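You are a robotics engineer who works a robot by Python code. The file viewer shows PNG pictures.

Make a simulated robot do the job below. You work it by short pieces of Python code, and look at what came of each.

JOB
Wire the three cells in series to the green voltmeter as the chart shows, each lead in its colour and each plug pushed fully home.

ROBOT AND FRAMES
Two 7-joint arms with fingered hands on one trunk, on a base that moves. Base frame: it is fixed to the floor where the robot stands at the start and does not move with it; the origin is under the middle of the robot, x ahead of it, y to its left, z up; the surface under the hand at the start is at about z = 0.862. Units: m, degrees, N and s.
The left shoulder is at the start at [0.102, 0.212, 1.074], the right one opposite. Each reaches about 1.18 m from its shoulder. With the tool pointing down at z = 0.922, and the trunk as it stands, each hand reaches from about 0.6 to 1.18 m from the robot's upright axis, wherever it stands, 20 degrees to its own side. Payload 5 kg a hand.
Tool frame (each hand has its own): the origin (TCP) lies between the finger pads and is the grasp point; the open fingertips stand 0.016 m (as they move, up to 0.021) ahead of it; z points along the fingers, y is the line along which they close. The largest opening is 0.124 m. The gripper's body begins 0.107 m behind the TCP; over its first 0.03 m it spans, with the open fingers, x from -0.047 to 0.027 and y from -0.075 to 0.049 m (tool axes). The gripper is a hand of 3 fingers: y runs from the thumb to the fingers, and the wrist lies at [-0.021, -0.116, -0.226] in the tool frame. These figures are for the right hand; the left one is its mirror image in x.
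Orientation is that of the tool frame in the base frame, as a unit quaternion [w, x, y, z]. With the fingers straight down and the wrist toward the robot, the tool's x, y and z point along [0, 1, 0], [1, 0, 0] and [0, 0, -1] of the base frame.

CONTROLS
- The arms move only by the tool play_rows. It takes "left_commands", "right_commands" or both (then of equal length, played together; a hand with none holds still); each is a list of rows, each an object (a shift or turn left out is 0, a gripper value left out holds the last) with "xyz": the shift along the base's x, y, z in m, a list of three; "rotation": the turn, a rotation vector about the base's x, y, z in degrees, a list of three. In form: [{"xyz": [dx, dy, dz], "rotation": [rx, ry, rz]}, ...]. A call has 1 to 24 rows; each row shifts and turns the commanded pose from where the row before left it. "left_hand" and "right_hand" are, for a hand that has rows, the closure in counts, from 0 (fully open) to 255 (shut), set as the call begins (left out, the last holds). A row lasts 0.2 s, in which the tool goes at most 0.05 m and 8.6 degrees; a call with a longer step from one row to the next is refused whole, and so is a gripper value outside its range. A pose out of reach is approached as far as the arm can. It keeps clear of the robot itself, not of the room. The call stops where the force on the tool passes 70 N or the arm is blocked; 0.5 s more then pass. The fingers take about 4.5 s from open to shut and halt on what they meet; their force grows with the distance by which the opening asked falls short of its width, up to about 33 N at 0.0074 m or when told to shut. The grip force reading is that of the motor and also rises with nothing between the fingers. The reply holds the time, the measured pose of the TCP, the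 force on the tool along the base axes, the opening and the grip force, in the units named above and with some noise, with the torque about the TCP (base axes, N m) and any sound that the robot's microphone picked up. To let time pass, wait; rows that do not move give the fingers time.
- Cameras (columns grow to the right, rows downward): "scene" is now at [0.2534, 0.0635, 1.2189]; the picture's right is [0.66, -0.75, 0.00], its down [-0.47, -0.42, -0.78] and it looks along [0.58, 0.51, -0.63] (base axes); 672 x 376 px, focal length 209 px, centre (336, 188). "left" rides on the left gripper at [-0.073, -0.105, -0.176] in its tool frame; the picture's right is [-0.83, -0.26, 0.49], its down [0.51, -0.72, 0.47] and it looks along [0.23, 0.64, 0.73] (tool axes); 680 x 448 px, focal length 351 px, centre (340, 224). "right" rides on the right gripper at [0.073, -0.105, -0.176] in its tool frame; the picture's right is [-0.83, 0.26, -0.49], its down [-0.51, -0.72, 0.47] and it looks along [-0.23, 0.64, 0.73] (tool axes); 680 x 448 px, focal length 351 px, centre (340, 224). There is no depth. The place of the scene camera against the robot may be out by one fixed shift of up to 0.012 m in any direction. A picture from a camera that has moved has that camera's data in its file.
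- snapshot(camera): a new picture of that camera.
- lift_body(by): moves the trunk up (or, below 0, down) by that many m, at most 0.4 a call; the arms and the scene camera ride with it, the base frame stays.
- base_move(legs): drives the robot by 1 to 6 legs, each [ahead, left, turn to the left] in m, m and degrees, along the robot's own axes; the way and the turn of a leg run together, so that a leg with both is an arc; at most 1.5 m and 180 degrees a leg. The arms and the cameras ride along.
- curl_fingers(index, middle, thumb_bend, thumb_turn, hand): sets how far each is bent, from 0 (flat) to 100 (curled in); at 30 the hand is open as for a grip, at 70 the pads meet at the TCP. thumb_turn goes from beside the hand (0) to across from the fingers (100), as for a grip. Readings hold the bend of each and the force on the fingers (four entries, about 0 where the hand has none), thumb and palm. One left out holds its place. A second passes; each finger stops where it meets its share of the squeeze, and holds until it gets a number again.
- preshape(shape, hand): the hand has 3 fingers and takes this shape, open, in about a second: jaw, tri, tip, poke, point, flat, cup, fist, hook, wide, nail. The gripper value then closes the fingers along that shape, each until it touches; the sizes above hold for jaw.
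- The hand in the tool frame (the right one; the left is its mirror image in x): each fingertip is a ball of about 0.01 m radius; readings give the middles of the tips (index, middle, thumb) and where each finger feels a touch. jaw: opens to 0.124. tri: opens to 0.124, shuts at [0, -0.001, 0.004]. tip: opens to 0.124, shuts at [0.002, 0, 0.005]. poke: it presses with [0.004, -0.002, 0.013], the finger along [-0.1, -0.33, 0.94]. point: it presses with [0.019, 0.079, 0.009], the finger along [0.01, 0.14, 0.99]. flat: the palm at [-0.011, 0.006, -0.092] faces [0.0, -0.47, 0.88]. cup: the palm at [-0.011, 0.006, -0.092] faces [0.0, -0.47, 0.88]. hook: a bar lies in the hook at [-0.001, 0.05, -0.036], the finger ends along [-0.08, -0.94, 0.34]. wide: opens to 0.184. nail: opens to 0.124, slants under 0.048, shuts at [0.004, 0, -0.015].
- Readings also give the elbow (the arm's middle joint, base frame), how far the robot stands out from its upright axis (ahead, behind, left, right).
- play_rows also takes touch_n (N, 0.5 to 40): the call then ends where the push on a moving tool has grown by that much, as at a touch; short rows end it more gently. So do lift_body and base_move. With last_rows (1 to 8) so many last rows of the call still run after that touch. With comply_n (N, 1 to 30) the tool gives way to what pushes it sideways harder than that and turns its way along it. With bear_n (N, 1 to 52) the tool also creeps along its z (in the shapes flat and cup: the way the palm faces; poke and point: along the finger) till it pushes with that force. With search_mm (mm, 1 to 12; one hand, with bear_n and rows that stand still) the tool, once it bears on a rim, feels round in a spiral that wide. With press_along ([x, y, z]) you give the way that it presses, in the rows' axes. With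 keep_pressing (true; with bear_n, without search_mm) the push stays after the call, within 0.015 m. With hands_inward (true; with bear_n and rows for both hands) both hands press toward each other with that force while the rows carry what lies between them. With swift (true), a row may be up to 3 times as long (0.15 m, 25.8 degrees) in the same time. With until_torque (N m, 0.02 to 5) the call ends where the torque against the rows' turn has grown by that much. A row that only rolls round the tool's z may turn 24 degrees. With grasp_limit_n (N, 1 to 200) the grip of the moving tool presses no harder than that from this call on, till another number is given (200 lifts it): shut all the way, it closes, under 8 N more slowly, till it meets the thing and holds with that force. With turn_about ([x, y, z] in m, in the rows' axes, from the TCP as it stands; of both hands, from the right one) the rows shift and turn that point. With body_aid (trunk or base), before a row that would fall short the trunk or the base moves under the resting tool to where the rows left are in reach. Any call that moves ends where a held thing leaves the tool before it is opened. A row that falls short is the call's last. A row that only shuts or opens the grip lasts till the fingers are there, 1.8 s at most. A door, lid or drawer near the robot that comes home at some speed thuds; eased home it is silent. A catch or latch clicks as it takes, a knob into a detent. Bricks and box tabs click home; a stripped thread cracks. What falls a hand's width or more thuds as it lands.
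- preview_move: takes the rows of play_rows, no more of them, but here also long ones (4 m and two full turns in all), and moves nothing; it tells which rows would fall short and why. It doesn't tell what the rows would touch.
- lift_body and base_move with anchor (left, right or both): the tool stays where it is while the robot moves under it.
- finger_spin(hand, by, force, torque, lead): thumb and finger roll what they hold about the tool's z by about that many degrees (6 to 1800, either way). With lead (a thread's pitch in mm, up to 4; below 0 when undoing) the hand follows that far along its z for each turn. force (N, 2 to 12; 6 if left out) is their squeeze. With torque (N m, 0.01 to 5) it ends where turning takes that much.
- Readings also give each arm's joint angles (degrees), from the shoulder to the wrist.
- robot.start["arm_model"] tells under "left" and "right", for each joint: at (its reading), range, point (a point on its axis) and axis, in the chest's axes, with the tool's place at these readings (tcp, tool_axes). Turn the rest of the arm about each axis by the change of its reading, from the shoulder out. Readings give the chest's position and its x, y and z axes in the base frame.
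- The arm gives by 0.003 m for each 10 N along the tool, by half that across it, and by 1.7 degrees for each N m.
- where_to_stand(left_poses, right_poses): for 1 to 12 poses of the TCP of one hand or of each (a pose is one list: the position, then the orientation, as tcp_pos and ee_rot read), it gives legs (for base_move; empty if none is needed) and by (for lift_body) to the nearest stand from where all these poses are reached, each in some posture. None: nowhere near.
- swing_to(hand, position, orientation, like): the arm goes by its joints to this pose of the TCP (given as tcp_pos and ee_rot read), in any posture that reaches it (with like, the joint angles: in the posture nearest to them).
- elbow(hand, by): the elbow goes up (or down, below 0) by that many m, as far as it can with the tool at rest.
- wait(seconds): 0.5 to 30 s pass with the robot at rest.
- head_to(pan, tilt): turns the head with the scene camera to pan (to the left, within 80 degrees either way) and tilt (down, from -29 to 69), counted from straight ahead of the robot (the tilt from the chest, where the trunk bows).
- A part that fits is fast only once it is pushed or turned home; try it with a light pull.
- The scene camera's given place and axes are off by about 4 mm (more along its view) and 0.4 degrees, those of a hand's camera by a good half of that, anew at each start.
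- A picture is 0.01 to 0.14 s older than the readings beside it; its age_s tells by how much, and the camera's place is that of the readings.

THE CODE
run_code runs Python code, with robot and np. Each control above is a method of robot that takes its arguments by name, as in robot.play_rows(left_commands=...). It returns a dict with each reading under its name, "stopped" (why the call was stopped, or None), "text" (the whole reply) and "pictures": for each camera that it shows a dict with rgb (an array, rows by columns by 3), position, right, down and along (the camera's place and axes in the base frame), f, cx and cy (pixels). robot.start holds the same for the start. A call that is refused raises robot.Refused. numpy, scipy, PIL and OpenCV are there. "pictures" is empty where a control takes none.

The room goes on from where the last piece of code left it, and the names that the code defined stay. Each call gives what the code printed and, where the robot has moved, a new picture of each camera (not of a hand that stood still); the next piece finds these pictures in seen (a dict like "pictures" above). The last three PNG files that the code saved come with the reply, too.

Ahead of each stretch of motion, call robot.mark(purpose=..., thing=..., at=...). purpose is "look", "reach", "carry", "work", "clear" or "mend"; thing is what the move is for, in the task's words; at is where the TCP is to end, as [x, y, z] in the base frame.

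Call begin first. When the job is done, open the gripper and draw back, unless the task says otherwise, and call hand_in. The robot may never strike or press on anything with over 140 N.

Request:
begin()

```text
The code runs in /workdir/runs/start0.
time: 0.0
left_tcp_pos: [0.5301, 0.6654, 1.1772]
left_ee_rot: [0.0, 0.707, 0.707, -0.001]
left_contact_force: [0.5, -0.2, 0.0]
left_moment: [0.01, 0.03, 0.04]
left_grip_width: 0.1238
left_finger_force: 0.0
left_shape: jaw
left_bend: [30.0, 30.0, 30.0, 97.0]
left_finger forces: [0.0, 0.0, 0.0, 0.0, 0.0, 0.1]
left_fingertips: [[-0.0086, 0.0712, 0.0047], [0.016, 0.0704, 0.0053], [0.0001, -0.0716, 0.0025]]
left_joint angles: [42.3, 85.6, 43.9, 98.2, 88.1, -102.8, 5.3]
left_elbow: [0.1271, 0.6907, 1.0641]
right_tcp_pos: [0.6835, 0.1137, 1.1417]
right_ee_rot: [0.0, 0.707, 0.707, 0.0]
right_contact_force: [0.3, -0.2, -0.4]
right_moment: [0.01, 0.01, 0.01]
right_grip_width: 0.1235
right_finger_force: 0.0
right_shape: jaw
right_bend: [30.0, 30.0, 30.0, 97.0]
right_finger forces: [0.1, 0.0, 0.0, 0.1, 0.0, 0.1]
right_fingertips: [[0.0093, 0.0715, 0.0041], [-0.0161, 0.0724, 0.005], [0.0003, -0.072, 0.0023]]
right_joint angles: [133.8, 13.4, -60.6, 103.0, 63.7, -115.2, 75.9]
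right_elbow: [0.5667, -0.293, 1.1523]
trunk travel left (down, up): [-0.263, 0.301]
robot x, y, heading: [-0.0005, 0.0014, 0.1]
stands out: [0.78, 0.299, 0.784, 0.373]
chest position: [0.0848, -0.0, 1.0868]
chest axes: [[0.8012, 0.0, -0.5984], [0.0, 1.0, 0.0], [0.5984, 0.0, 0.8012]]
head pan, tilt: [41.4, 39.0]
at 0 s; pictures: scene, right, left
```

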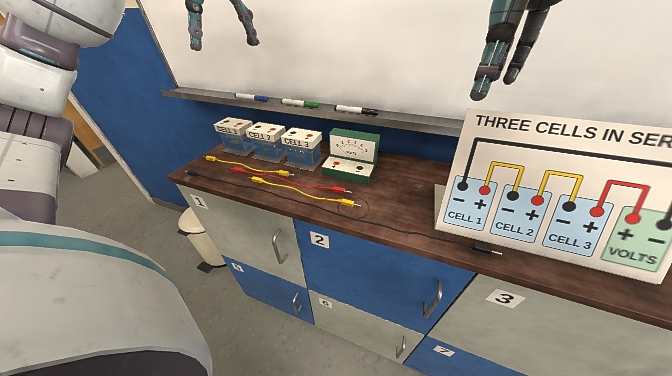

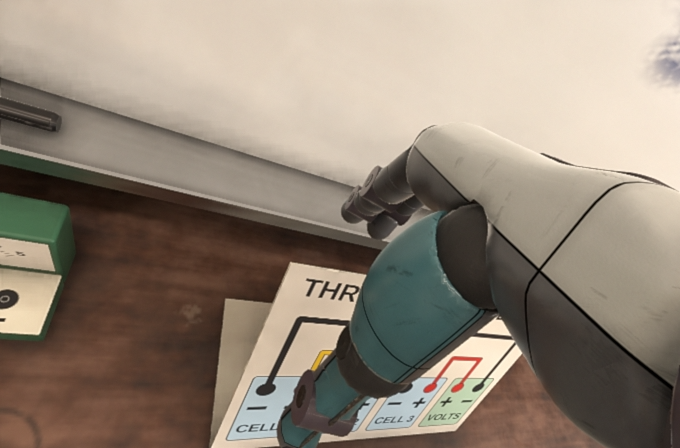

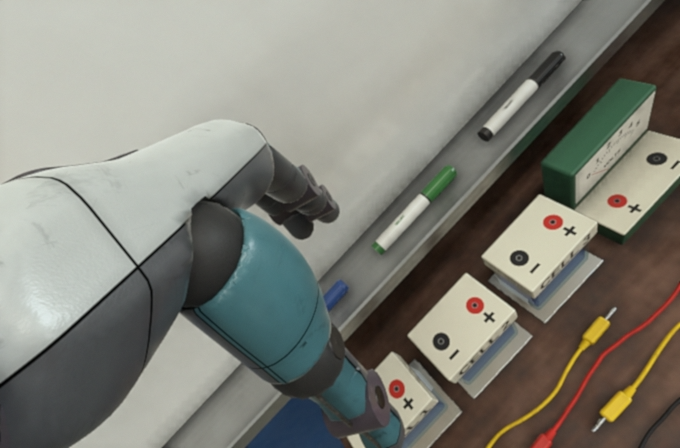

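```python
from PIL import Image
import json
S=robot.start
print(S.keys())
for k,p in S['pictures'].items():
    print(k,{a:(np.round(b,4).tolist() if a!='rgb' else b.shape) for a,b in p.items()})
print(S['arm_model'])
def crop(p,box,s,name):
    im=Image.fromarray(p['rgb']).crop(box)
    im=im.resize((im.width*s,im.height*s),Image.BICUBIC); im.save(name)
crop(S['pictures']['scene'],(150,90,400,250),5,'a.png')
crop(S['pictures']['scene'],(400,90,672,300),4,'b.png')
crop(S['pictures']['left'],(340,60,680,448),3,'c.png')
```

```text
dict_keys(['stopped', 'text', 'time', 'left_tcp_pos', 'left_ee_rot', 'left_contact_force', 'left_moment', 'left_grip_width', 'left_finger_force', 'left_shape', 'left_bend', 'left_finger forces', 'left_fingertips', 'left_joint angles', 'left_elbow', 'right_tcp_pos', 'right_ee_rot', 'right_contact_force', 'right_moment', 'right_grip_width', 'right_finger_force', 'right_shape', 'right_bend', 'right_finger forces', 'right_fingertips', 'right_joint angles', 'right_elbow', 'trunk travel left (down, up)', 'robot x, y, heading', 'stands out', 'chest position', 'chest axes', 'head pan, tilt', 'pictures', 'arm_model'])
scene {'position': [0.2534, 0.0635, 1.2189], 'right': [0.661, -0.7504, 0.0], 'down': [-0.4718, -0.4156, -0.7776], 'along': [0.5835, 0.514, -0.6287], 'f': 209.3, 'cx': 336.0, 'cy': 188.0, 'age_s': 0.035, 'rgb': (376, 672, 3)}
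right {'position': [0.5784, 0.1899, 1.3166], 'right': [0.2607, -0.8303, 0.4927], 'down': [-0.7215, -0.5065, -0.472], 'along': [0.6414, -0.2325, -0.7311], 'f': 350.7, 'cx': 340.0, 'cy': 224.0, 'age_s': 0.023, 'rgb': (448, 680, 3)}
left {'position': [0.4272, 0.5926, 1.3532], 'right': [-0.2619, -0.8299, -0.4926], 'down': [-0.7212, 0.5075, -0.4716], 'along': [0.6413, 0.2317, -0.7314], 'f': 350.7, 'cx': 340.0, 'cy': 224.0, 'age_s': 0.022, 'rgb': (448, 680, 3)}
{'left': {'at': [42.32, 85.64, 43.93, 98.21, 88.06, -102.82, 5.32], 'range': [[-66.0, 170.0], [-23.0, 147.0], [-147.0, 147.0], [2.0, 144.0], [-164.0, 164.0], [-115.0, 115.0], [-172.0, 172.0]], 'point': [[0.02, 0.128, 0.0], [0.02, 0.2117, 0.0], [0.0273, 0.3548, -0.0081], [0.0469, 0.6906, 0.0089], [0.0573, 0.7136, 0.1525], [0.075, 0.6865, 0.451], [0.1278, 0.6865, 0.4356]], 'axis': [[0.0, -1.0, 0.0], [0.7394, 0.0, 0.6732], [-0.0512, -0.9971, 0.0562], [0.9965, -0.0547, -0.0639], [-0.0588, 0.0903, -0.9942], [-0.0264, -0.9957, -0.0889], [-0.96, 0.0005, 0.28]], 'slides': [False, False, False, False, False, False, False], 'tcp': [0.3027, 0.665, 0.3396], 'tool_axes': [[0.0004, 1.0, -0.0002], [0.8013, -0.0002, 0.5982], [0.5982, -0.0004, -0.8013]]}, 'right': {'at': [133.78, 13.44, -60.59, 102.97, 63.74, -115.17, 75.91], 'range': [[-66.0, 170.0], [-23.0, 147.0], [-147.0, 147.0], [2.0, 144.0], [-164.0, 164.0], [-115.0, 115.0], [-172.0, 172.0]], 'point': [[0.02, -0.1279, 0.0], [0.02, -0.2117, 0.0], [0.1208, -0.2451, 0.0966], [0.349, -0.2925, 0.3397], [0.323, -0.1698, 0.414], [0.2191, 0.0938, 0.5134], [0.2719, 0.0938, 0.498]], 'axis': [[0.0, -1.0, 0.0], [0.692, 0.0, -0.7219], [0.7022, -0.2325, 0.673], [-0.6852, -0.4776, 0.5499], [-0.3463, 0.8778, 0.3309], [0.2715, -0.2439, 0.931], [0.96, -0.0002, -0.28]], 'slides': [False, False, False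, False, False, False, False], 'tcp': [0.4467, 0.1151, 0.4019], 'tool_axes': [[0.0003, 1.0, 0.0003], [0.8014, -0.0004, 0.5982], [0.5982, 0.0001, -0.8014]]}}
at 0 s; pictures: a.png, b.png, c.png
```

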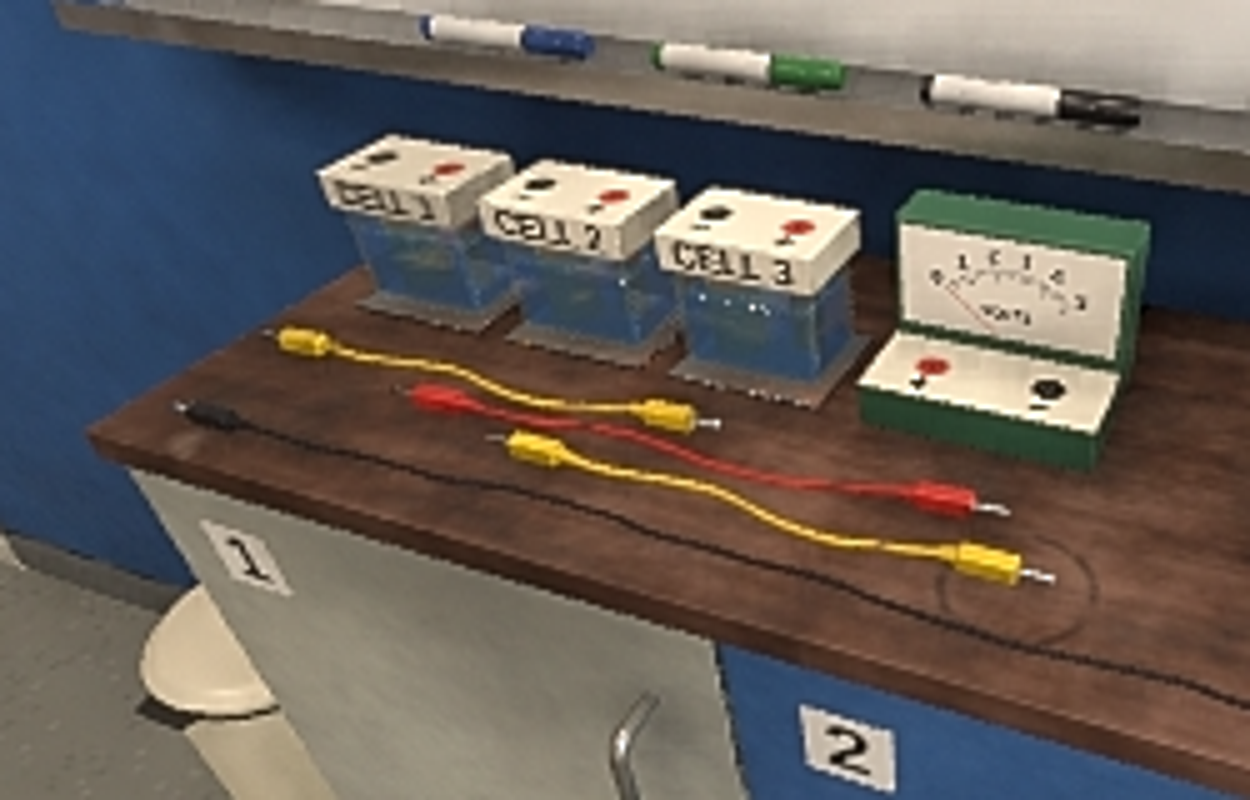

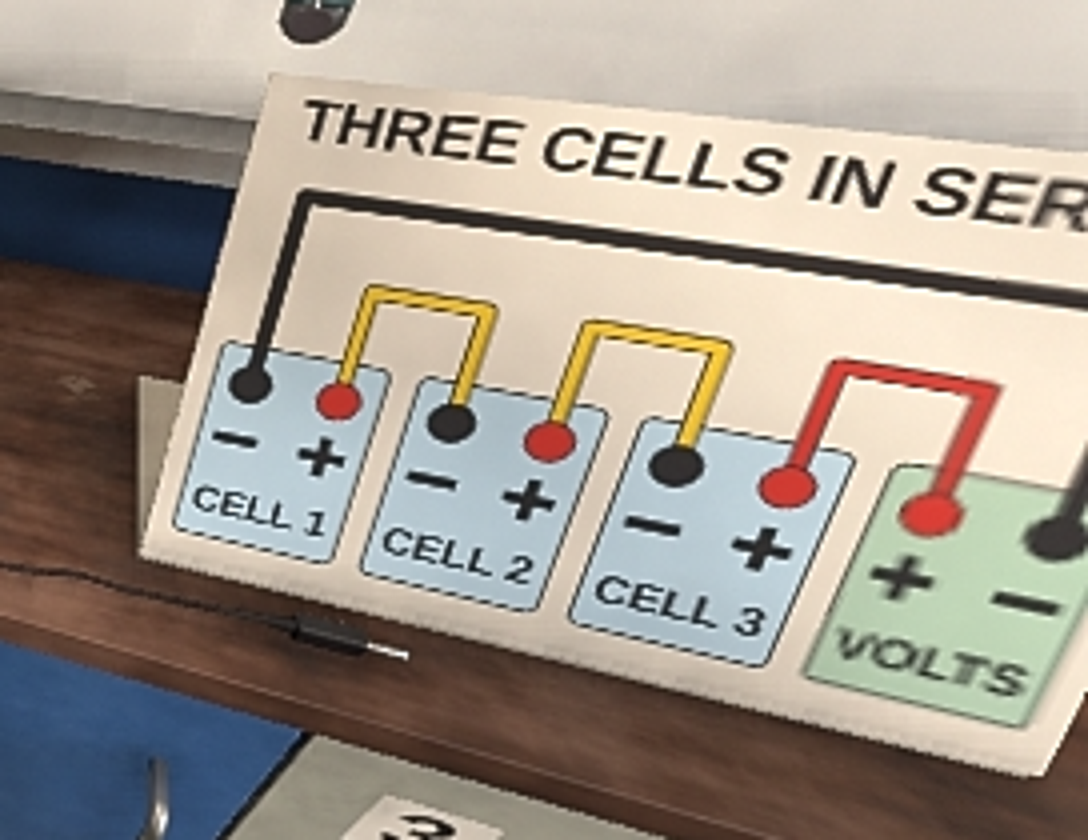

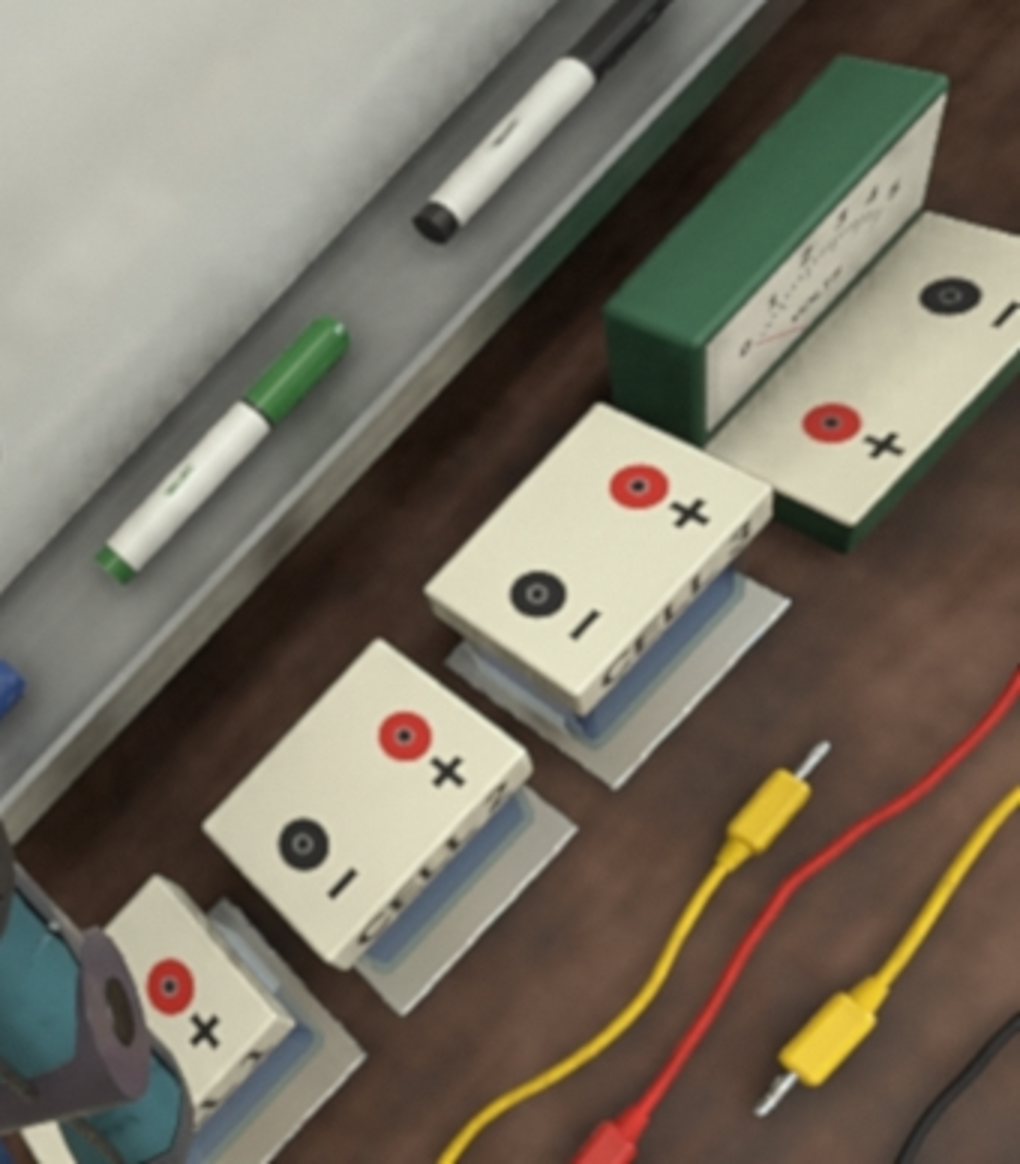

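```python
np.set_printoptions(precision=4,suppress=True,linewidth=160)
def ray(p,u,v):
    d=np.array(p['along'])+np.array(p['right'])*(u-p['cx'])/p['f']+np.array(p['down'])*(v-p['cy'])/p['f']
    return np.array(p['position'],float),d/np.linalg.norm(d)
def onz(p,u,v,z):
    o,d=ray(p,u,v); return o+d*(z-o[2])/d[2]
def tri(*obs):
    A=np.zeros((3,3));b=np.zeros(3);R=[]
    for p,u,v in obs:
        o,d=ray(p,u,v);M=np.eye(3)-np.outer(d,d);A+=M;b+=M@o;R.append((o,M))
    x=np.linalg.solve(A,b)
    return x,[round(float(np.linalg.norm(M@(x-o))),4) for o,M in R]
def proj(p,X):
    d=np.array(X)-np.array(p['position'])
    z=d@np.array(p['along'])
    return np.array([p['cx']+p['f']*(d@np.array(p['right']))/z,p['cy']+p['f']*(d@np.array(p['down']))/z])
sc=S['pictures']['scene'];lc=S['pictures']['left'];rc=S['pictures']['right']
A=lambda x,y:(sc,150+x/5,90+y/5)
B=lambda x,y:(sc,400+x/4,90+y/4)
C=lambda x,y:(lc,340+x/3,60+y/3)
for n,a,c in [('c1+',(449,170),(169,987)),('c2-',(539,184),(303,844)),('c2+',(613,196),(404,736)),('c3-',(715,213),(537,594)),('c3+',(798,227),(638,486)),('v+',(932,366),(831,423)),('v-',(1048,389),(950,296)),
  ('Y1 R tip',(720,424),(828,744)),('Y1 R body',(668,414),(770,811)),('Y2 L body',(535,448),(828,1038)),('Y2 L tip',(487,438),(759,1112)),('c3 base corner',(818,410),(791,602)),('c3 base cornerL',(668,373),(615,789)),('meter top FL',(897,214),(697,343)),('meter top FR',(1131,255),(947,80)),('green marker end',(843,77),(336,325)),('black marker L',(925,88),(430,228))]:
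    print(n,*tri(A(*a),C(*c)))
for n,a in [('corner',(88,432)),('edge',(1250,775)),('backleft',(360,268))]:
    print(n,onz(*A(*a),0.862))
for n,a in [('Y1L',(303,342)),('Y1L tip',(262,333)),('RL',(438,398)),('RLtip',(392,390)),('RR',(943,499)),('RRtip',(1010,511)),('Y2R',(988,564)),('Y2Rtip',(1054,578)),('KL',(212,415)),('KLtip',(175,405))]:
    print(n,onz(*A(*a),0.869))
print(onz(*B(330,635),0.869),onz(*B(408,657),0.869))
print('chart',onz(*B(140,555),0.862),onz(*B(1040,778),0.862),onz(*B(140,378),0.862))
```

```text
c1+ [0.5308 0.72   0.9587] [0.0045, 0.0045]
c2- [0.5547 0.6532 0.9602] [0.0039, 0.0039]
c2+ [0.5734 0.6029 0.9605] [0.0039, 0.0039]
c3- [0.5976 0.5366 0.9611] [0.0035, 0.0035]
c3+ [0.6163 0.4861 0.9613] [0.0034, 0.0034]
v+ [0.6321 0.3994 0.8977] [0.0035, 0.0035]
v- [0.6556 0.3347 0.8988] [0.0032, 0.0032]
Y1 R tip [0.5336 0.474  0.8746] [0.0047, 0.0047]
Y1 R body [0.521  0.5047 0.8742] [0.0045, 0.0045]
Y2 L body [0.453  0.5353 0.8733] [0.0046, 0.0046]
Y2 L tip [0.4414 0.567  0.8713] [0.0049, 0.0049]
c3 base corner [0.586  0.4481 0.8691] [0.0038, 0.0038]
c3 base cornerL [0.5508 0.5446 0.8707] [0.0047, 0.0047]
meter top FL [0.6501 0.4404 0.9713] [0.003, 0.003]
meter top FR [0.6948 0.3154 0.9713] [0.002, 0.002]
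green marker end [0.7141 0.5433 1.0093] [0.0024, 0.0024]
black marker L [0.7325 0.4919 1.009 ] [0.0025, 0.0025]
corner [0.3008 0.7588 0.862 ]
edge [0.5324 0.1363 0.862 ]
backleft [0.5024 0.8415 0.862 ]
Y1L [0.4249 0.7531 0.869 ]
Y1L tip [0.4122 0.7847 0.869 ]
RL [0.4496 0.6276 0.869 ]
RLtip [0.4357 0.6564 0.869 ]
RR [0.577  0.3395 0.869 ]
RRtip [0.5926 0.307  0.869 ]
Y2R [0.5537 0.2902 0.869 ]
Y2Rtip [0.567  0.2602 0.869 ]
KL [0.3534 0.71   0.869 ]
KLtip [0.3431 0.7373 0.869 ]
[0.6258 0.0095 0.869 ] [ 0.6367 -0.0216  0.869 ]
chart [0.6214 0.0993 0.862 ] [ 0.7556 -0.2399  0.862 ] [0.7774 0.1597 0.862 ]
at 0 s; pictures: none, as the robot has not moved
```

```python
import cv2
from scipy.spatial.transform import Rotation as Rot
from scipy.optimize import least_squares
TH=np.radians(20.1)
U=np.array([np.cos(TH),np.sin(TH),0]);V=np.array([-np.sin(TH),np.cos(TH),0]);Z=np.array([0,0,1.])
RC=np.stack([U,V,Z],1)
def W(u,v,z): return RC@np.array([u,v,z])
def Cc(x): return RC.T@np.array(x)
def ortho(p,u0,u1,v0,v1,z,res,name=None,grid=0.02):
    us=np.arange(u1,u0,-res);vs=np.arange(v1,v0,-res)
    vv,uu=np.meshgrid(vs,us)
    X=uu[...,None]*U+vv[...,None]*V+z*Z-np.array(p['position'])
    d=X@np.array(p['along']);d=np.where(d>0.01,d,1e-6)
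    mx=(p['cx']+p['f']*(X@np.array(p['right']))/d-0.5).astype(np.float32);my=(p['cy']+p['f']*(X@np.array(p['down']))/d-0.5).astype(np.float32)
    im=cv2.remap(np.ascontiguousarray(p['rgb']),mx,my,cv2.INTER_CUBIC)
    if grid:
        ov=im.copy()
        for u in np.arange(np.ceil(u0/grid)*grid,u1,grid):
            y=int(round((u1-u)/res));cv2.line(ov,(0,y),(im.shape[1],y),(0,255,255),1);cv2.putText(im,'%.2f'%u,(2,y-2),0,0.4,(255,255,255),1);cv2.putText(ov,'%.2f'%u,(2,y-2),0,0.4,(255,255,255),1)
        for v in np.arange(np.ceil(v0/grid)*grid,v1,grid):
            x=int(round((v1-v)/res));cv2.line(ov,(x,0),(x,im.shape[0]),(0,255,255),1);cv2.putText(im,'%.2f'%v,(x+2,12),0,0.4,(255,255,255),1);cv2.putText(ov,'%.2f'%v,(x+2,12),0,0.4,(255,255,255),1)
        im=cv2.addWeighted(im,0.75,ov,0.25,0)
    if name: Image.fromarray(im).save(name)
    return im
ortho(lc,0.56,0.76,0.2,0.5,0.869,0.00025,'a.png')
ortho(sc,0.48,0.9,-0.3,0.7,0.869,0.0007,'b.png',grid=0.05)
crop(lc,(570,295,650,440),8,'c.png')
for n,c in [('c1+',(169,987)),('c2-',(303,844)),('c2+',(404,736)),('c3-',(537,594)),('c3+',(638,486))]:
    print(n,Cc(onz(*C(*c),0.956)))
for c in [(0,830),(400,385),(770,0)]: print('tray',Cc(onz(*C(*c),1.01)))
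for c in [(0,590),(560,0)]: print('wall',Cc(onz(*C(*c),1.01)))
print('chart top',tri(B(272,76),(rc,291,263)),Cc(tri(B(272,76),(rc,291,263))[0]))
print('chart base back',tri(B(140,378),(rc,225,299)))
print('chart base front',tri(B(140,555),(rc,210,445)))
```

```text
c1+ [0.7433 0.4971 0.956 ]
c2- [0.7438 0.4255 0.956 ]
c2+ [0.7442 0.3713 0.956 ]
c3- [0.7446 0.2999 0.956 ]
c3+ [0.745  0.2454 0.956 ]
tray [0.8071 0.4991 1.01  ]
tray [0.8142 0.2762 1.01  ]
tray [0.8129 0.0765 1.01  ]
wall [0.8859 0.4383 1.01  ]
wall [0.8864 0.0952 1.01  ]
chart top (array([0.7208, 0.1425, 1.0857]), [0.0006, 0.0006]) [ 0.7259 -0.1139  1.0857]
chart base back (array([0.7576, 0.1578, 0.8749]), [0.0017, 0.0017])
chart base front (array([0.6119, 0.0992, 0.8708]), [0.0009, 0.0009])
at 0 s; pictures: a.png, b.png, c.png
```

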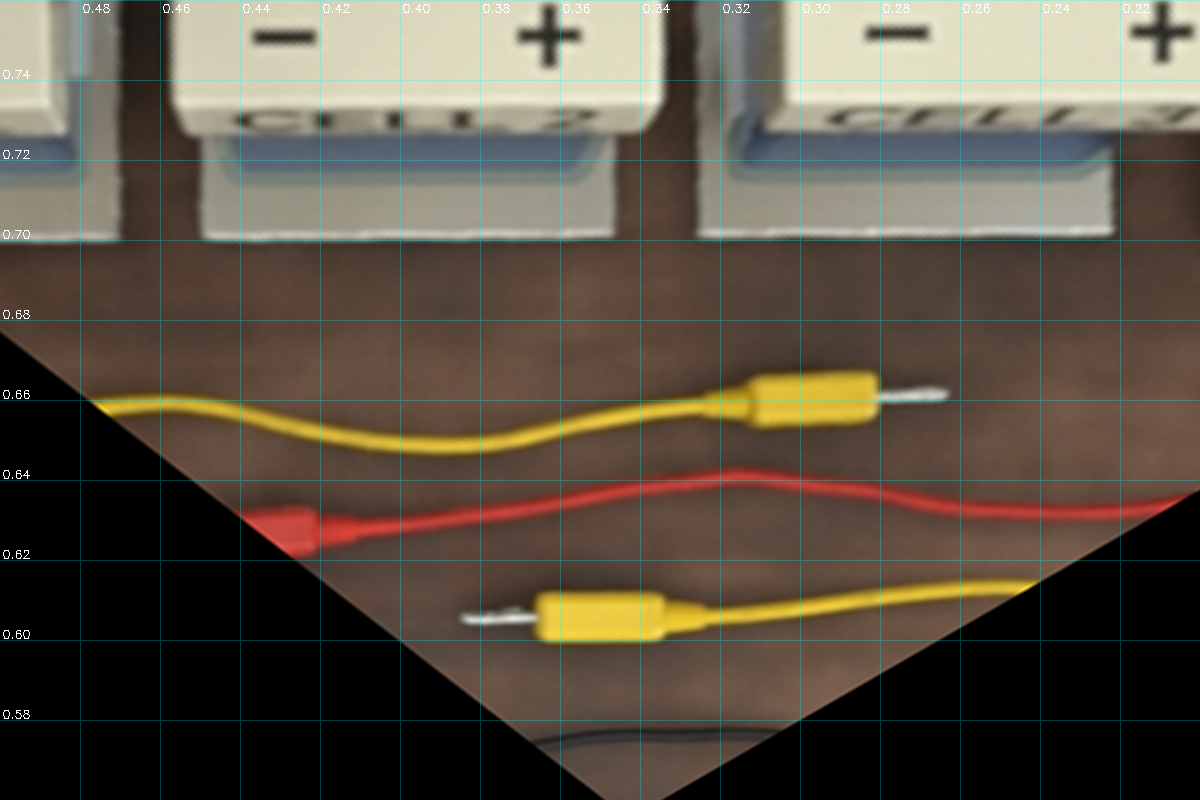

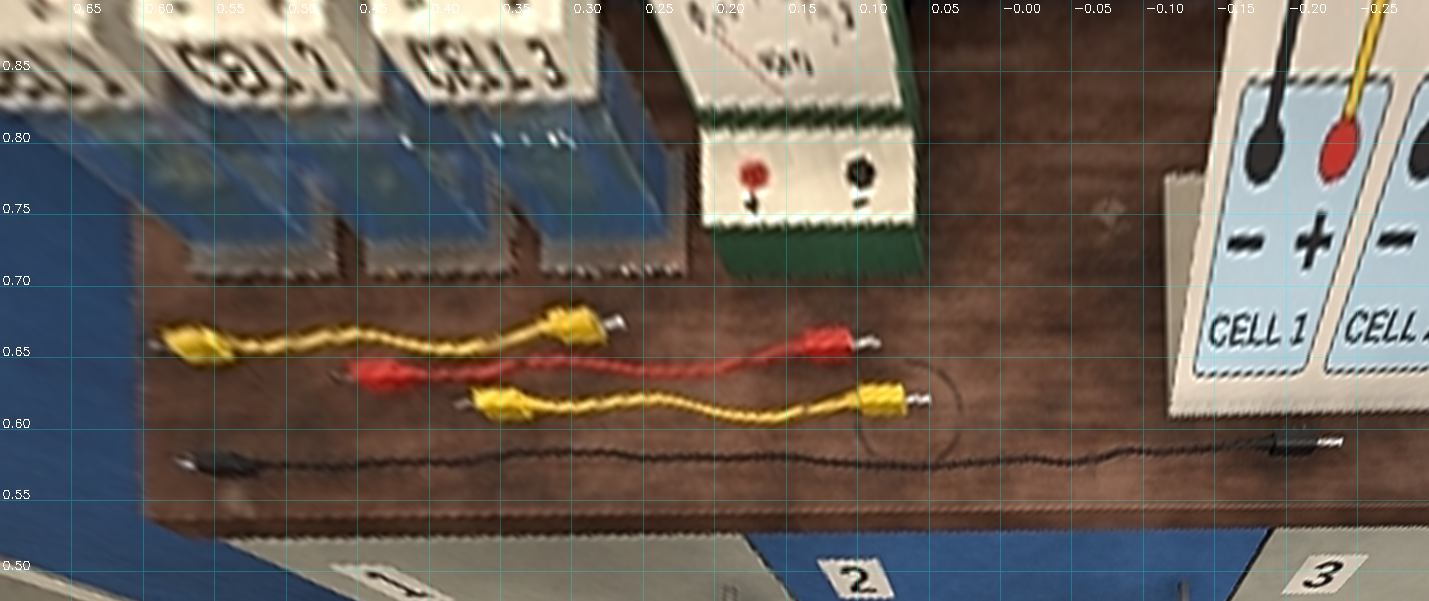

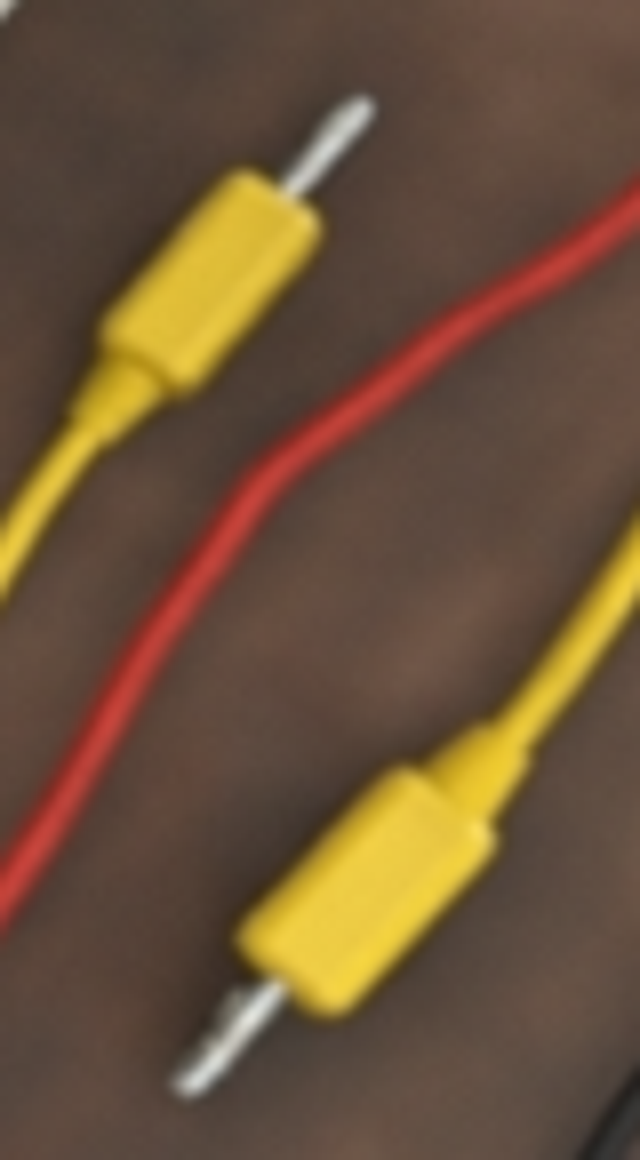

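```python
AM=S['arm_model']
def fk(hand,q,cp,ca):
    m=AM[hand];R=np.eye(3);t=np.zeros(3);pts=[]
    for i in range(7):
        p=np.array(m['point'][i]);a=np.array(m['axis'][i]);a=a/np.linalg.norm(a)
        pts.append(R@p+t)
        Ri=Rot.from_rotvec(a*np.radians(q[i]-m['at'][i])).as_matrix()
        t=t+R@(p-Ri@p);R=R@Ri
    P=R@np.array(m['tcp'])+t;T=R@np.array(m['tool_axes']).T
    return cp+ca@P,ca@T,[cp+ca@p for p in pts]
cp0=np.array(S['chest position']);ca0=np.array(S['chest axes']).T
print(fk('left',S['left_joint angles'],cp0,ca0)[:2])
def ik(hand,P,T,q0,cp,ca,w=0.0005):
    rg=np.array(AM[hand]['range']);mid=rg.mean(1);hw=(rg[:,1]-rg[:,0])/2
    def f(q):
        p,t,_=fk(hand,q,cp,ca)
        return np.r_[(p-P)*10,Rot.from_matrix(t@T.T).as_rotvec()*2,0.03*((q-mid)/hw)**3]
    r=least_squares(f,np.clip(q0,rg[:,0]+.1,rg[:,1]-.1),bounds=(rg[:,0],rg[:,1]),max_nfev=60)
    return r.x,np.linalg.norm(r.fun[:6]),np.min(np.minimum(r.x-rg[:,0],rg[:,1]-r.x))
Rx=lambda d:Rot.from_euler('x',d,degrees=True).as_matrix()
Ry=lambda d:Rot.from_euler('y',d,degrees=True).as_matrix()
Rz=lambda d:Rot.from_euler('z',d,degrees=True).as_matrix()
DOWN=np.array([[0,1,0],[1,0,0],[0,0,-1.]]).T
SG={'left':1,'right':-1}   # the side the pin points to (v)
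def Tpick(h,al,yaw=0): return Rz(yaw)@Rx(SG[h]*al)@DOWN
def Tins(h,al,psi): return Rz(SG[h]*(90-psi))@Rx(SG[h]*(al-90))@DOWN
print(Tins('right',20,0),Tpick('right',20))
picks={'left':[(0.652,0.56),(0.627,0.436),(0.606,0.35),(0.57,0.545)],'right':[(0.66,0.296),(0.652,0.12),(0.614,0.08),(0.585,-0.1)]}
ins={'left':[(0.745,0.55,0.975),(0.745,0.37,0.975),(0.745,0.245,0.975)],'right':[(0.745,0.425,0.975),(0.745,0.3,0.975),(0.73,0.16,0.915),(0.73,0.09,0.915)]}
for u0 in (0,-0.1,-0.2):
  v0=0.31
  cp=cp0+np.array([u0,v0,0]);print('u0',u0)
  for h in ('left','right'):
    q=np.array(S['left_joint angles'])*(1 if h=='left' else np.array([1,1,-1,1,1,1,1]))
    q=np.array(S[h+'_joint angles'])
    for (u,v) in picks[h]:
        q,e,mg=ik(h,np.array([u,v,0.87]),Tpick(h,25),q,cp,ca0);print(h,'pick',u,v,q.round(),round(e,3),round(mg),fk(h,q,cp,ca0)[2][3].round(2))
    for P in ins[h]:
        q,e,mg=ik(h,np.array(P),Tins(h,25,40),q,cp,ca0);print(h,'ins',P,q.round(),round(e,3),round(mg),fk(h,q,cp,ca0)[2][3].round(2))
crop(sc,(170,0,280,70),8,'a.png');crop(sc,(455,0,565,110),8,'b.png');crop(lc,(220,110,380,270),6,'c.png')
```

```text
(array([0.5307, 0.6649, 1.1771]), array([[ 0.001 ,  1.    , -0.0008],
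       [ 1.    , -0.001 , -0.0015],
       [-0.0015, -0.0008, -1.    ]]))
[[ 0.342   0.      0.9397]
 [ 0.     -1.      0.    ]
 [ 0.9397  0.     -0.342 ]] [[ 0.      1.      0.    ]
 [ 0.9397  0.     -0.342 ]
 [-0.342   0.     -0.9397]]
u0 0
left pick 0.652 0.56 [-19. 130.  52. 133.  57. -83.  76.] 0.0 11 [0.39 0.87 1.24]
left pick 0.627 0.436 [-28. 144.  65. 132.  62. -93.  87.] 0.001 3 [0.48 0.78 1.23]
left pick 0.606 0.35 [ -51.  147.   90.  132.   55. -110.   83.] 0.228 0 [0.52 0.75 1.09]
left pick 0.57 0.545 [-15. 130.  50. 144.  58. -87.  85.] 0.001 0 [0.38 0.87 1.26]
left ins (0.745, 0.55, 0.975) [-34. 108.  64. 136.  17. -61. 164.] 0.001 8 [0.27 0.97 1.12]
left ins (0.745, 0.37, 0.975) [-47. 132.  80. 135.  18. -84. 170.] 0.001 2 [0.45 0.85 1.11]
left ins (0.745, 0.245, 0.975) [-57. 147.  90. 129.  16. -93. 166.] 0.099 0 [0.52 0.75 1.05]
right pick 0.66 0.296 [ 144.   23. -106.  120.   63. -100.   87.] 0.0 15 [ 0.54 -0.06  1.2 ]
right pick 0.652 0.12 [ 135.   48.  -98.  131.   52. -101.   72.] 0.0 13 [ 0.44 -0.24  1.12]
right pick 0.614 0.08 [ 134.   55.  -96.  138.   51. -102.   70.] 0.001 6 [ 0.4  -0.28  1.11]
right pick 0.585 -0.1 [105.  82. -66. 139.  47. -90.  46.] 0.001 5 [ 0.2  -0.37  1.05]
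right ins (0.745, 0.425, 0.975) [ 74.   1. -43. 124. -21. -97. 109.] 0.001 18 [0.41 0.11 0.71]
right ins (0.745, 0.3, 0.975) [ 67.   8. -28. 133. -12. -94. 100.] 0.0 11 [0.37 0.05 0.68]
right ins (0.73, 0.16, 0.915) [ 53.  20. -13. 138.   2. -81.  98.] 0.0 6 [ 0.26 -0.06  0.65]
right ins (0.73, 0.09, 0.915) [ 50.  28.  -5. 137.  11. -77.  98.] 0.0 7 [ 0.23 -0.12  0.67]
u0 -0.1
left pick 0.652 0.56 [-26. 133.  58. 118.  57. -79.  68.] 0.0 14 [0.32 0.85 1.22]
left pick 0.627 0.436 [-32. 145.  67. 118.  59. -89.  77.] 0.001 2 [0.39 0.77 1.21]
left pick 0.606 0.35 [ -52.  147.   90.  120.   51. -102.   73.] 0.249 0 [0.42 0.75 1.09]
left pick 0.57 0.545 [-22. 132.  55. 130.  57. -83.  76.] 0.0 14 [0.3  0.86 1.24]
left ins (0.745, 0.55, 0.975) [-39. 115.  70. 122.  19. -55. 162.] 0.001 10 [0.23 0.94 1.12]
left ins (0.745, 0.37, 0.975) [-48. 135.  81. 121.  19. -74. 166.] 0.001 6 [0.36 0.83 1.1 ]
left ins (0.745, 0.245, 0.975) [-56. 147.  90. 116.  17. -80. 162.] 0.154 0 [0.42 0.75 1.05]
right pick 0.66 0.296 [ 138.   23. -102.  107.   58.  -97.   75.] 0.0 18 [ 0.45 -0.05  1.16]
right pick 0.652 0.12 [131.  45. -94. 117.  49. -96.  62.] 0.0 19 [ 0.37 -0.21  1.1 ]
right pick 0.614 0.08 [130.  51. -92. 123.  49. -97.  61.] 0.0 18 [ 0.33 -0.25  1.09]
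right pick 0.585 -0.1 [113.  73. -73. 126.  46. -88.  42.] 0.0 18 [ 0.17 -0.35  1.04]
right ins (0.745, 0.425, 0.975) [ 83.   6. -43. 111. -12. -89. 116.] 0.0 26 [0.36 0.07 0.76]
right ins (0.745, 0.3, 0.975) [ 75.  11. -29. 119.  -6. -86. 105.] 0.0 25 [0.32 0.02 0.72]
right ins (0.73, 0.16, 0.915) [ 62.  20. -15. 124.   3. -75.  98.] 0.0 20 [ 0.23 -0.06  0.68]
right ins (0.73, 0.09, 0.915) [ 60.  25.  -9. 123.  11. -72.  96.] 0.0 21 [ 0.2  -0.1   0.69]
u0 -0.2
left pick 0.652 0.56 [-33. 138.  64. 102.  57. -75.  59.] 0.0 9 [0.26 0.82 1.19]
left pick 0.627 0.436 [-42. 147.  77. 103.  54. -89.  64.] 0.001 0 [0.32 0.75 1.15]
left pick 0.606 0.35 [-52. 147.  90. 108.  48. -91.  64.] 0.395 0 [0.32 0.75 1.08]
left pick 0.57 0.545 [-28. 136.  60. 115.  57. -80.  67.] 0.0 11 [0.24 0.83 1.21]
left ins (0.745, 0.55, 0.975) [-44. 123.  74. 106.  22. -48. 158.] 0.001 14 [0.19 0.9  1.11]
left ins (0.745, 0.37, 0.975) [-49. 140.  82. 105.  20. -64. 162.] 0.001 7 [0.29 0.8  1.1 ]
left ins (0.745, 0.245, 0.975) [-56. 147.  90. 103.  18. -64. 158.] 0.364 0 [0.32 0.75 1.05]
right pick 0.66 0.296 [132.  20. -97.  90.  52. -93.  62.] 0.0 22 [ 0.36 -0.03  1.12]
right pick 0.652 0.12 [127.  39. -89. 101.  47. -91.  52.] 0.0 24 [ 0.29 -0.18  1.08]
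right pick 0.614 0.08 [126.  46. -89. 108.  47. -92.  53.] 0.0 23 [ 0.26 -0.22  1.07]
right pick 0.585 -0.1 [115.  64. -75. 111.  45. -85.  37.] 0.0 30 [ 0.14 -0.32  1.04]
right ins (0.745, 0.425, 0.975) [ 89.   5. -42.  96.  -9. -79. 117.] 0.0 28 [0.29 0.08 0.8 ]
right ins (0.745, 0.3, 0.975) [ 83.  12. -31. 104.  -3. -77. 108.] 0.0 35 [0.26 0.02 0.77]
right ins (0.73, 0.16, 0.915) [ 71.  19. -18. 108.   5. -68.  98.] 0.0 36 [ 0.18 -0.05  0.72]
right ins (0.73, 0.09, 0.915) [ 69.  23. -12. 108.  11. -65.  94.] 0.0 36 [ 0.17 -0.08  0.72]
at 0 s; pictures: a.png, b.png, c.png
```

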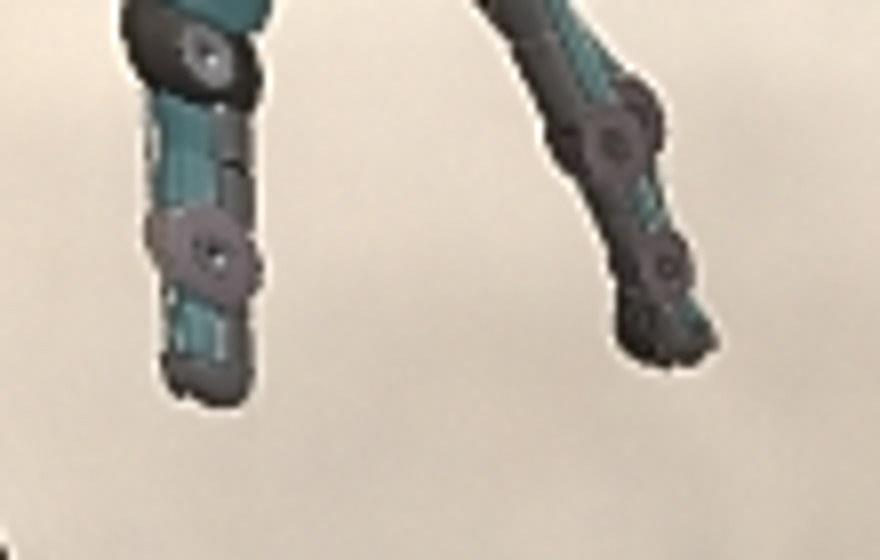

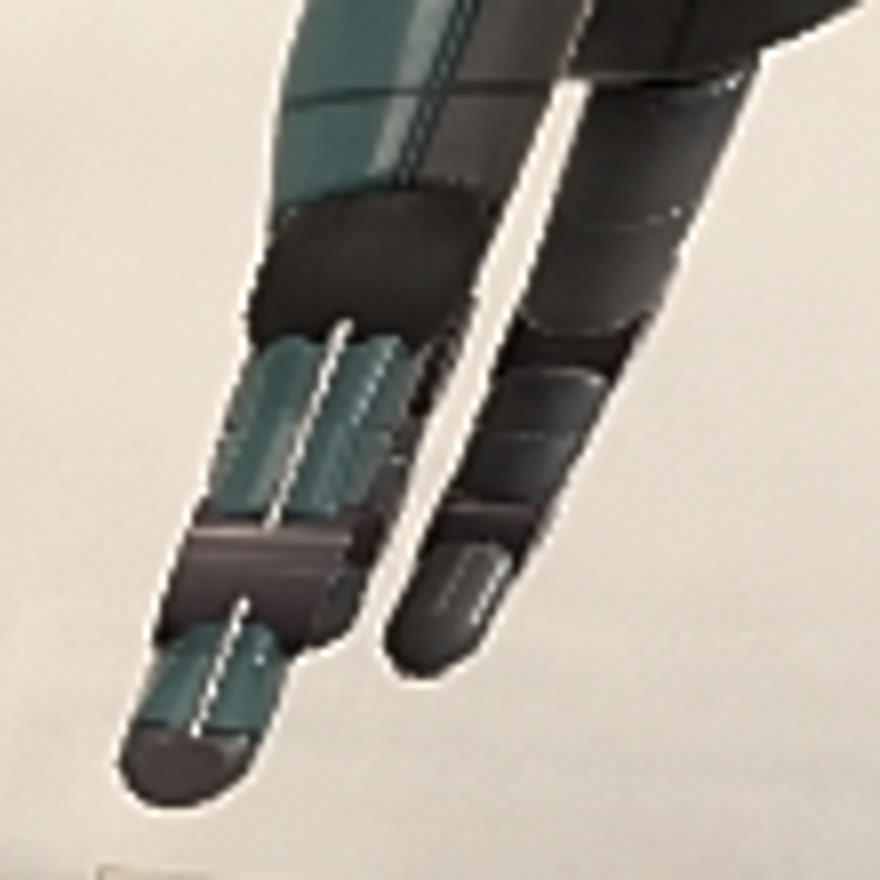

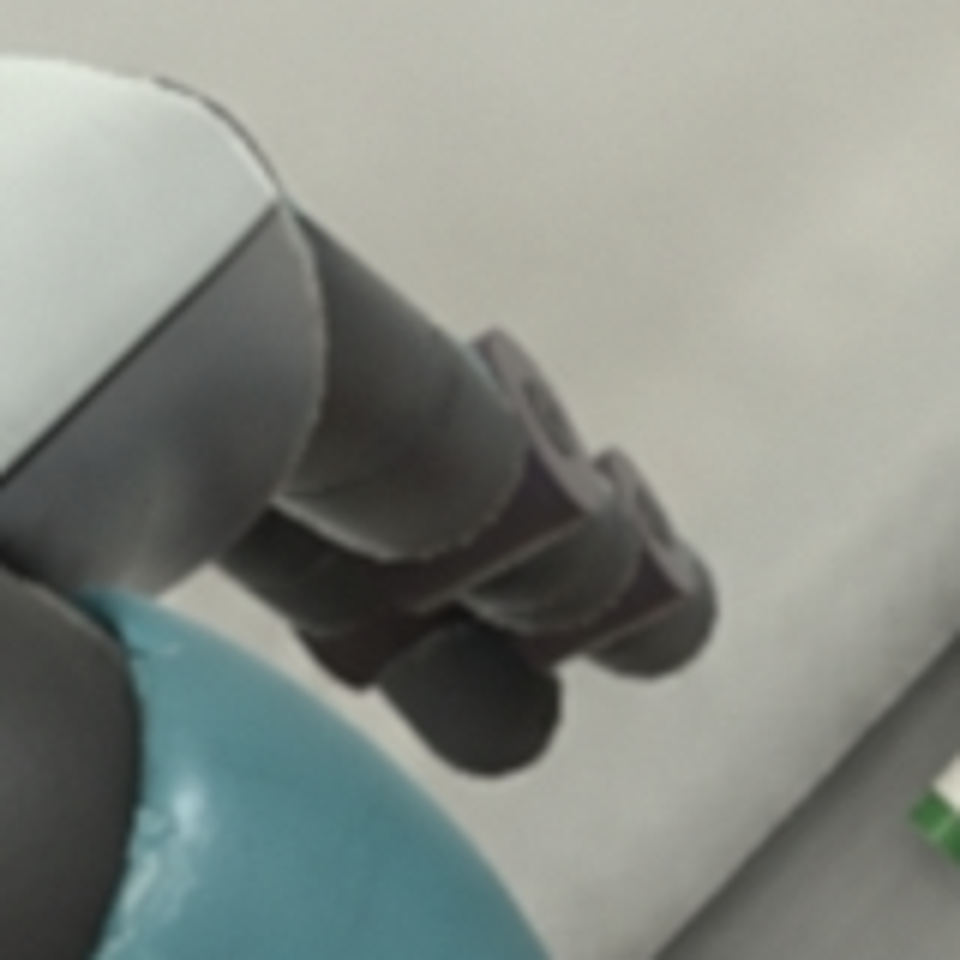

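```python
tgt=W(-0.10,0.31,0)[:2];th=TH
M=np.array([[np.sin(th),-(1-np.cos(th))],[1-np.cos(th),np.sin(th)]])/th
al=np.linalg.solve(M,tgt);print(tgt,al)
robot.mark(purpose='reach',thing='yellow lead',at=W(0.43,0.975,1.177).tolist())
r=robot.base_move(legs=[[float(al[0]),float(al[1]),20.0]])
r=robot.head_to(pan=0,tilt=32)
print(r['text'])
```

```text
[-0.2004  0.2568] [-0.1533  0.2893]
time: 4.8
left_tcp_pos: [0.0762, 1.0635, 1.176]
left_ee_rot: [0.0, 0.576, 0.818, 0.001]
left_contact_force: [-0.2, 0.0, 0.5]
left_moment: [0.01, -0.03, -0.01]
left_grip_width: 0.1238
left_finger_force: 0.0
left_shape: jaw
left_bend: [30.0, 30.0, 30.0, 97.0]
left_finger forces: [0.1, 0.1, 0.0, 0.1, 0.1, 0.1]
left_fingertips: [[-0.0086, 0.0712, 0.0047], [0.016, 0.0704, 0.0053], [0.0001, -0.0716, 0.0025]]
left_joint angles: [42.3, 85.6, 43.9, 98.2, 88.1, -102.8, 5.3]
left_elbow: [-0.3101, 0.9498, 1.0648]
right_tcp_pos: [0.4053, 0.5976, 1.1405]
right_ee_rot: [0.0, 0.576, 0.818, 0.0]
right_contact_force: [0.4, 0.1, -0.3]
right_moment: [-0.02, -0.03, -0.03]
right_grip_width: 0.1235
right_finger_force: 0.0
right_shape: jaw
right_bend: [30.0, 30.0, 30.0, 97.0]
right_finger forces: [0.1, 0.1, 0.0, 0.0, 0.1, 0.0]
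right_fingertips: [[0.0093, 0.0715, 0.0041], [-0.0161, 0.0724, 0.005], [0.0003, -0.072, 0.0023]]
right_joint angles: [133.8, 13.4, -60.6, 103.0, 63.7, -115.2, 75.9]
right_elbow: [0.4352, 0.1738, 1.1492]
trunk travel left (down, up): [-0.263, 0.301]
robot x, y, heading: [-0.1992, 0.2582, 19.7]
stands out: [0.78, 0.299, 0.784, 0.373]
chest position: [-0.1175, 0.2864, 1.0864]
chest axes: [[0.7542, 0.2704, -0.5984], [-0.3375, 0.9413, 0.0], [0.5633, 0.2019, 0.8012]]
head pan, tilt: [0.1, 32.1]
at 5 s; pictures: scene, right, left
```

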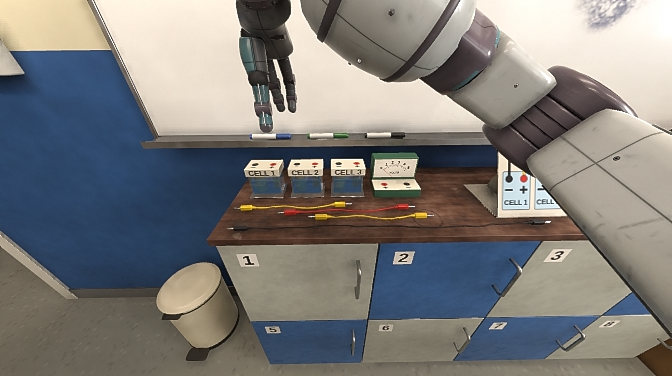

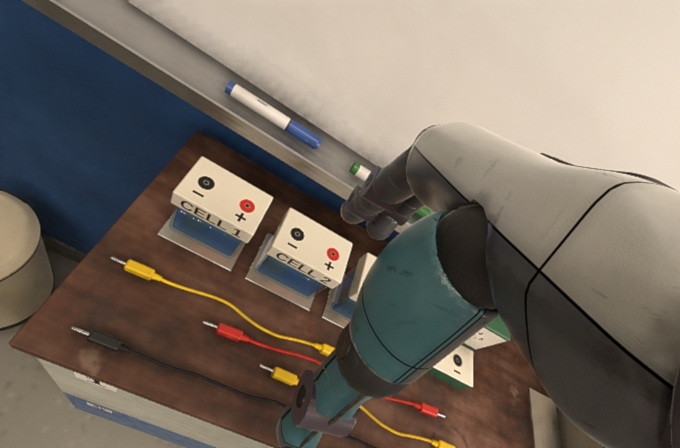

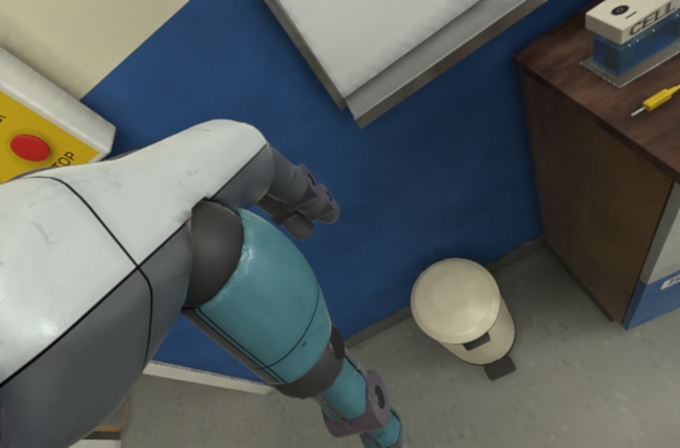

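```python
from scipy.spatial.transform import Slerp, RotationSpline
from scipy.interpolate import PchipInterpolator
P1=dict(seen);last=r
def pose(h,r=None):
    r=r or last;q=r[h+'_ee_rot']
    return Cc(r[h+'_tcp_pos']),RC.T@Rot.from_quat([q[1],q[2],q[3],q[0]]).as_matrix()
def plan(ways,n=None,vs=0.035,vr=6.5,start=None):
    # ways: hand -> list of (P,T) in counter frame, equal length for both hands
    K={h:[(start or {}).get(h) or pose(h)]+list(w) for h,w in ways.items()}
    m=len(next(iter(K.values())))
    seg=np.array([max(max(np.linalg.norm(np.array(k[i+1][0])-k[i][0])/vs,np.degrees(Rot.from_matrix(k[i+1][1]@k[i][1].T).magnitude())/vr,0.3) for k in K.values()) for i in range(m-1)])
    t=np.r_[0,np.cumsum(seg)]
    n=n or int(np.ceil(t[-1]))+(1 if t[-1]>1 else 0)
    while True:
        w=np.ones(n)
        if n>2: w[0]=w[-1]=0.5
        s=np.clip(np.r_[0,np.cumsum(w)]/w.sum()*t[-1],0,t[-1])
        out={};ok=True
        for h,k in K.items():
            Pp=PchipInterpolator(t,np.array([x[0] for x in k]))(s);Rr=Slerp(t,Rot.from_matrix([x[1] for x in k]))(s)
            out[h]=[{'xyz':(RC@(Pp[i+1]-Pp[i])).tolist(),'rotation':(RC@(Rr[i+1]*Rr[i].inv()).as_rotvec(degrees=True)).tolist()} for i in range(n)]
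            ok&=all(np.linalg.norm(x['xyz'])<0.049 and np.linalg.norm(x['rotation'])<8.5 for x in out[h])
        if ok: return out
        n+=1
def brief(r=None,hs=('left','right')):
    r=r or last
    print('t',r['time'],'stopped:',r['stopped'])
    for l in r['text'].split('\n'):
        k=l.split(':')[0]
        if k not in S: print('  >>',l)
    for h in hs:
        P,T=pose(h,r)
        print(h,'P',P,'z',T[:,2].round(3),'y',T[:,1].round(3),'F',Cc(r[h+'_contact_force']).round(1),'M',Cc(r[h+'_moment']).round(2),'w',r[h+'_grip_width'],'f',r[h+'_finger_force'],r[h+'_finger forces'])
        print('    tips',r[h+'_fingertips'],'q',r[h+'_joint angles'],'elb',Cc(r[h+'_elbow']).round(2))
def play(rows,**kw):
    global last
    n=len(next(iter(rows.values())));k=int(np.ceil(n/24));c=int(np.ceil(n/k))
    for i in range(0,n,c):
        last=robot.play_rows(**{h+'_commands':x[i:i+c] for h,x in rows.items()},**kw)
        if last['stopped']: break
    brief(last,list(rows));return last
def prev(rows):
    n=len(next(iter(rows.values())))
    if n>24:
        rows={h:[{'xyz':np.sum([y['xyz'] for y in x[i:i+2]],0).tolist(),'rotation':np.sum([y['rotation'] for y in x[i:i+2]],0).tolist()} for i in range(0,n,2)] for h,x in rows.items()}
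    r=robot.preview_move(**{h+'_commands':x for h,x in rows.items()});print(n,'rows:',r['text']);return r
def mark(p,t,P): robot.mark(purpose=p,thing=t,at=[round(float(x),4) for x in W(*P)])
crop(seen['right'],(60,140,380,400),4,'a.png')
ortho(seen['right'],0.69,0.8,0.3,0.6,0.956,0.00025,'b.png')
ortho(lc,0.69,0.8,0.21,0.51,0.956,0.00025,'c.png')
rows=plan({'right':[([0.60,0.085,0.97],Tpick('right',15))],'left':[([0.56,0.50,1.0],Tpick('left',-10,-25))]})
x=prev(rows)
```

```text
16 rows: every row is in reach
left fingertips at the last pose, as now bent (base frame): [[0.425, 0.645, 0.999], [0.427, 0.67, 0.994], [0.283, 0.667, 1.0]]
right fingertips at the last pose, as now bent (base frame): [[0.599, 0.316, 0.964], [0.609, 0.294, 0.969], [0.468, 0.259, 0.968]]
at 5 s; pictures: scene, a.png, b.png, c.png
```

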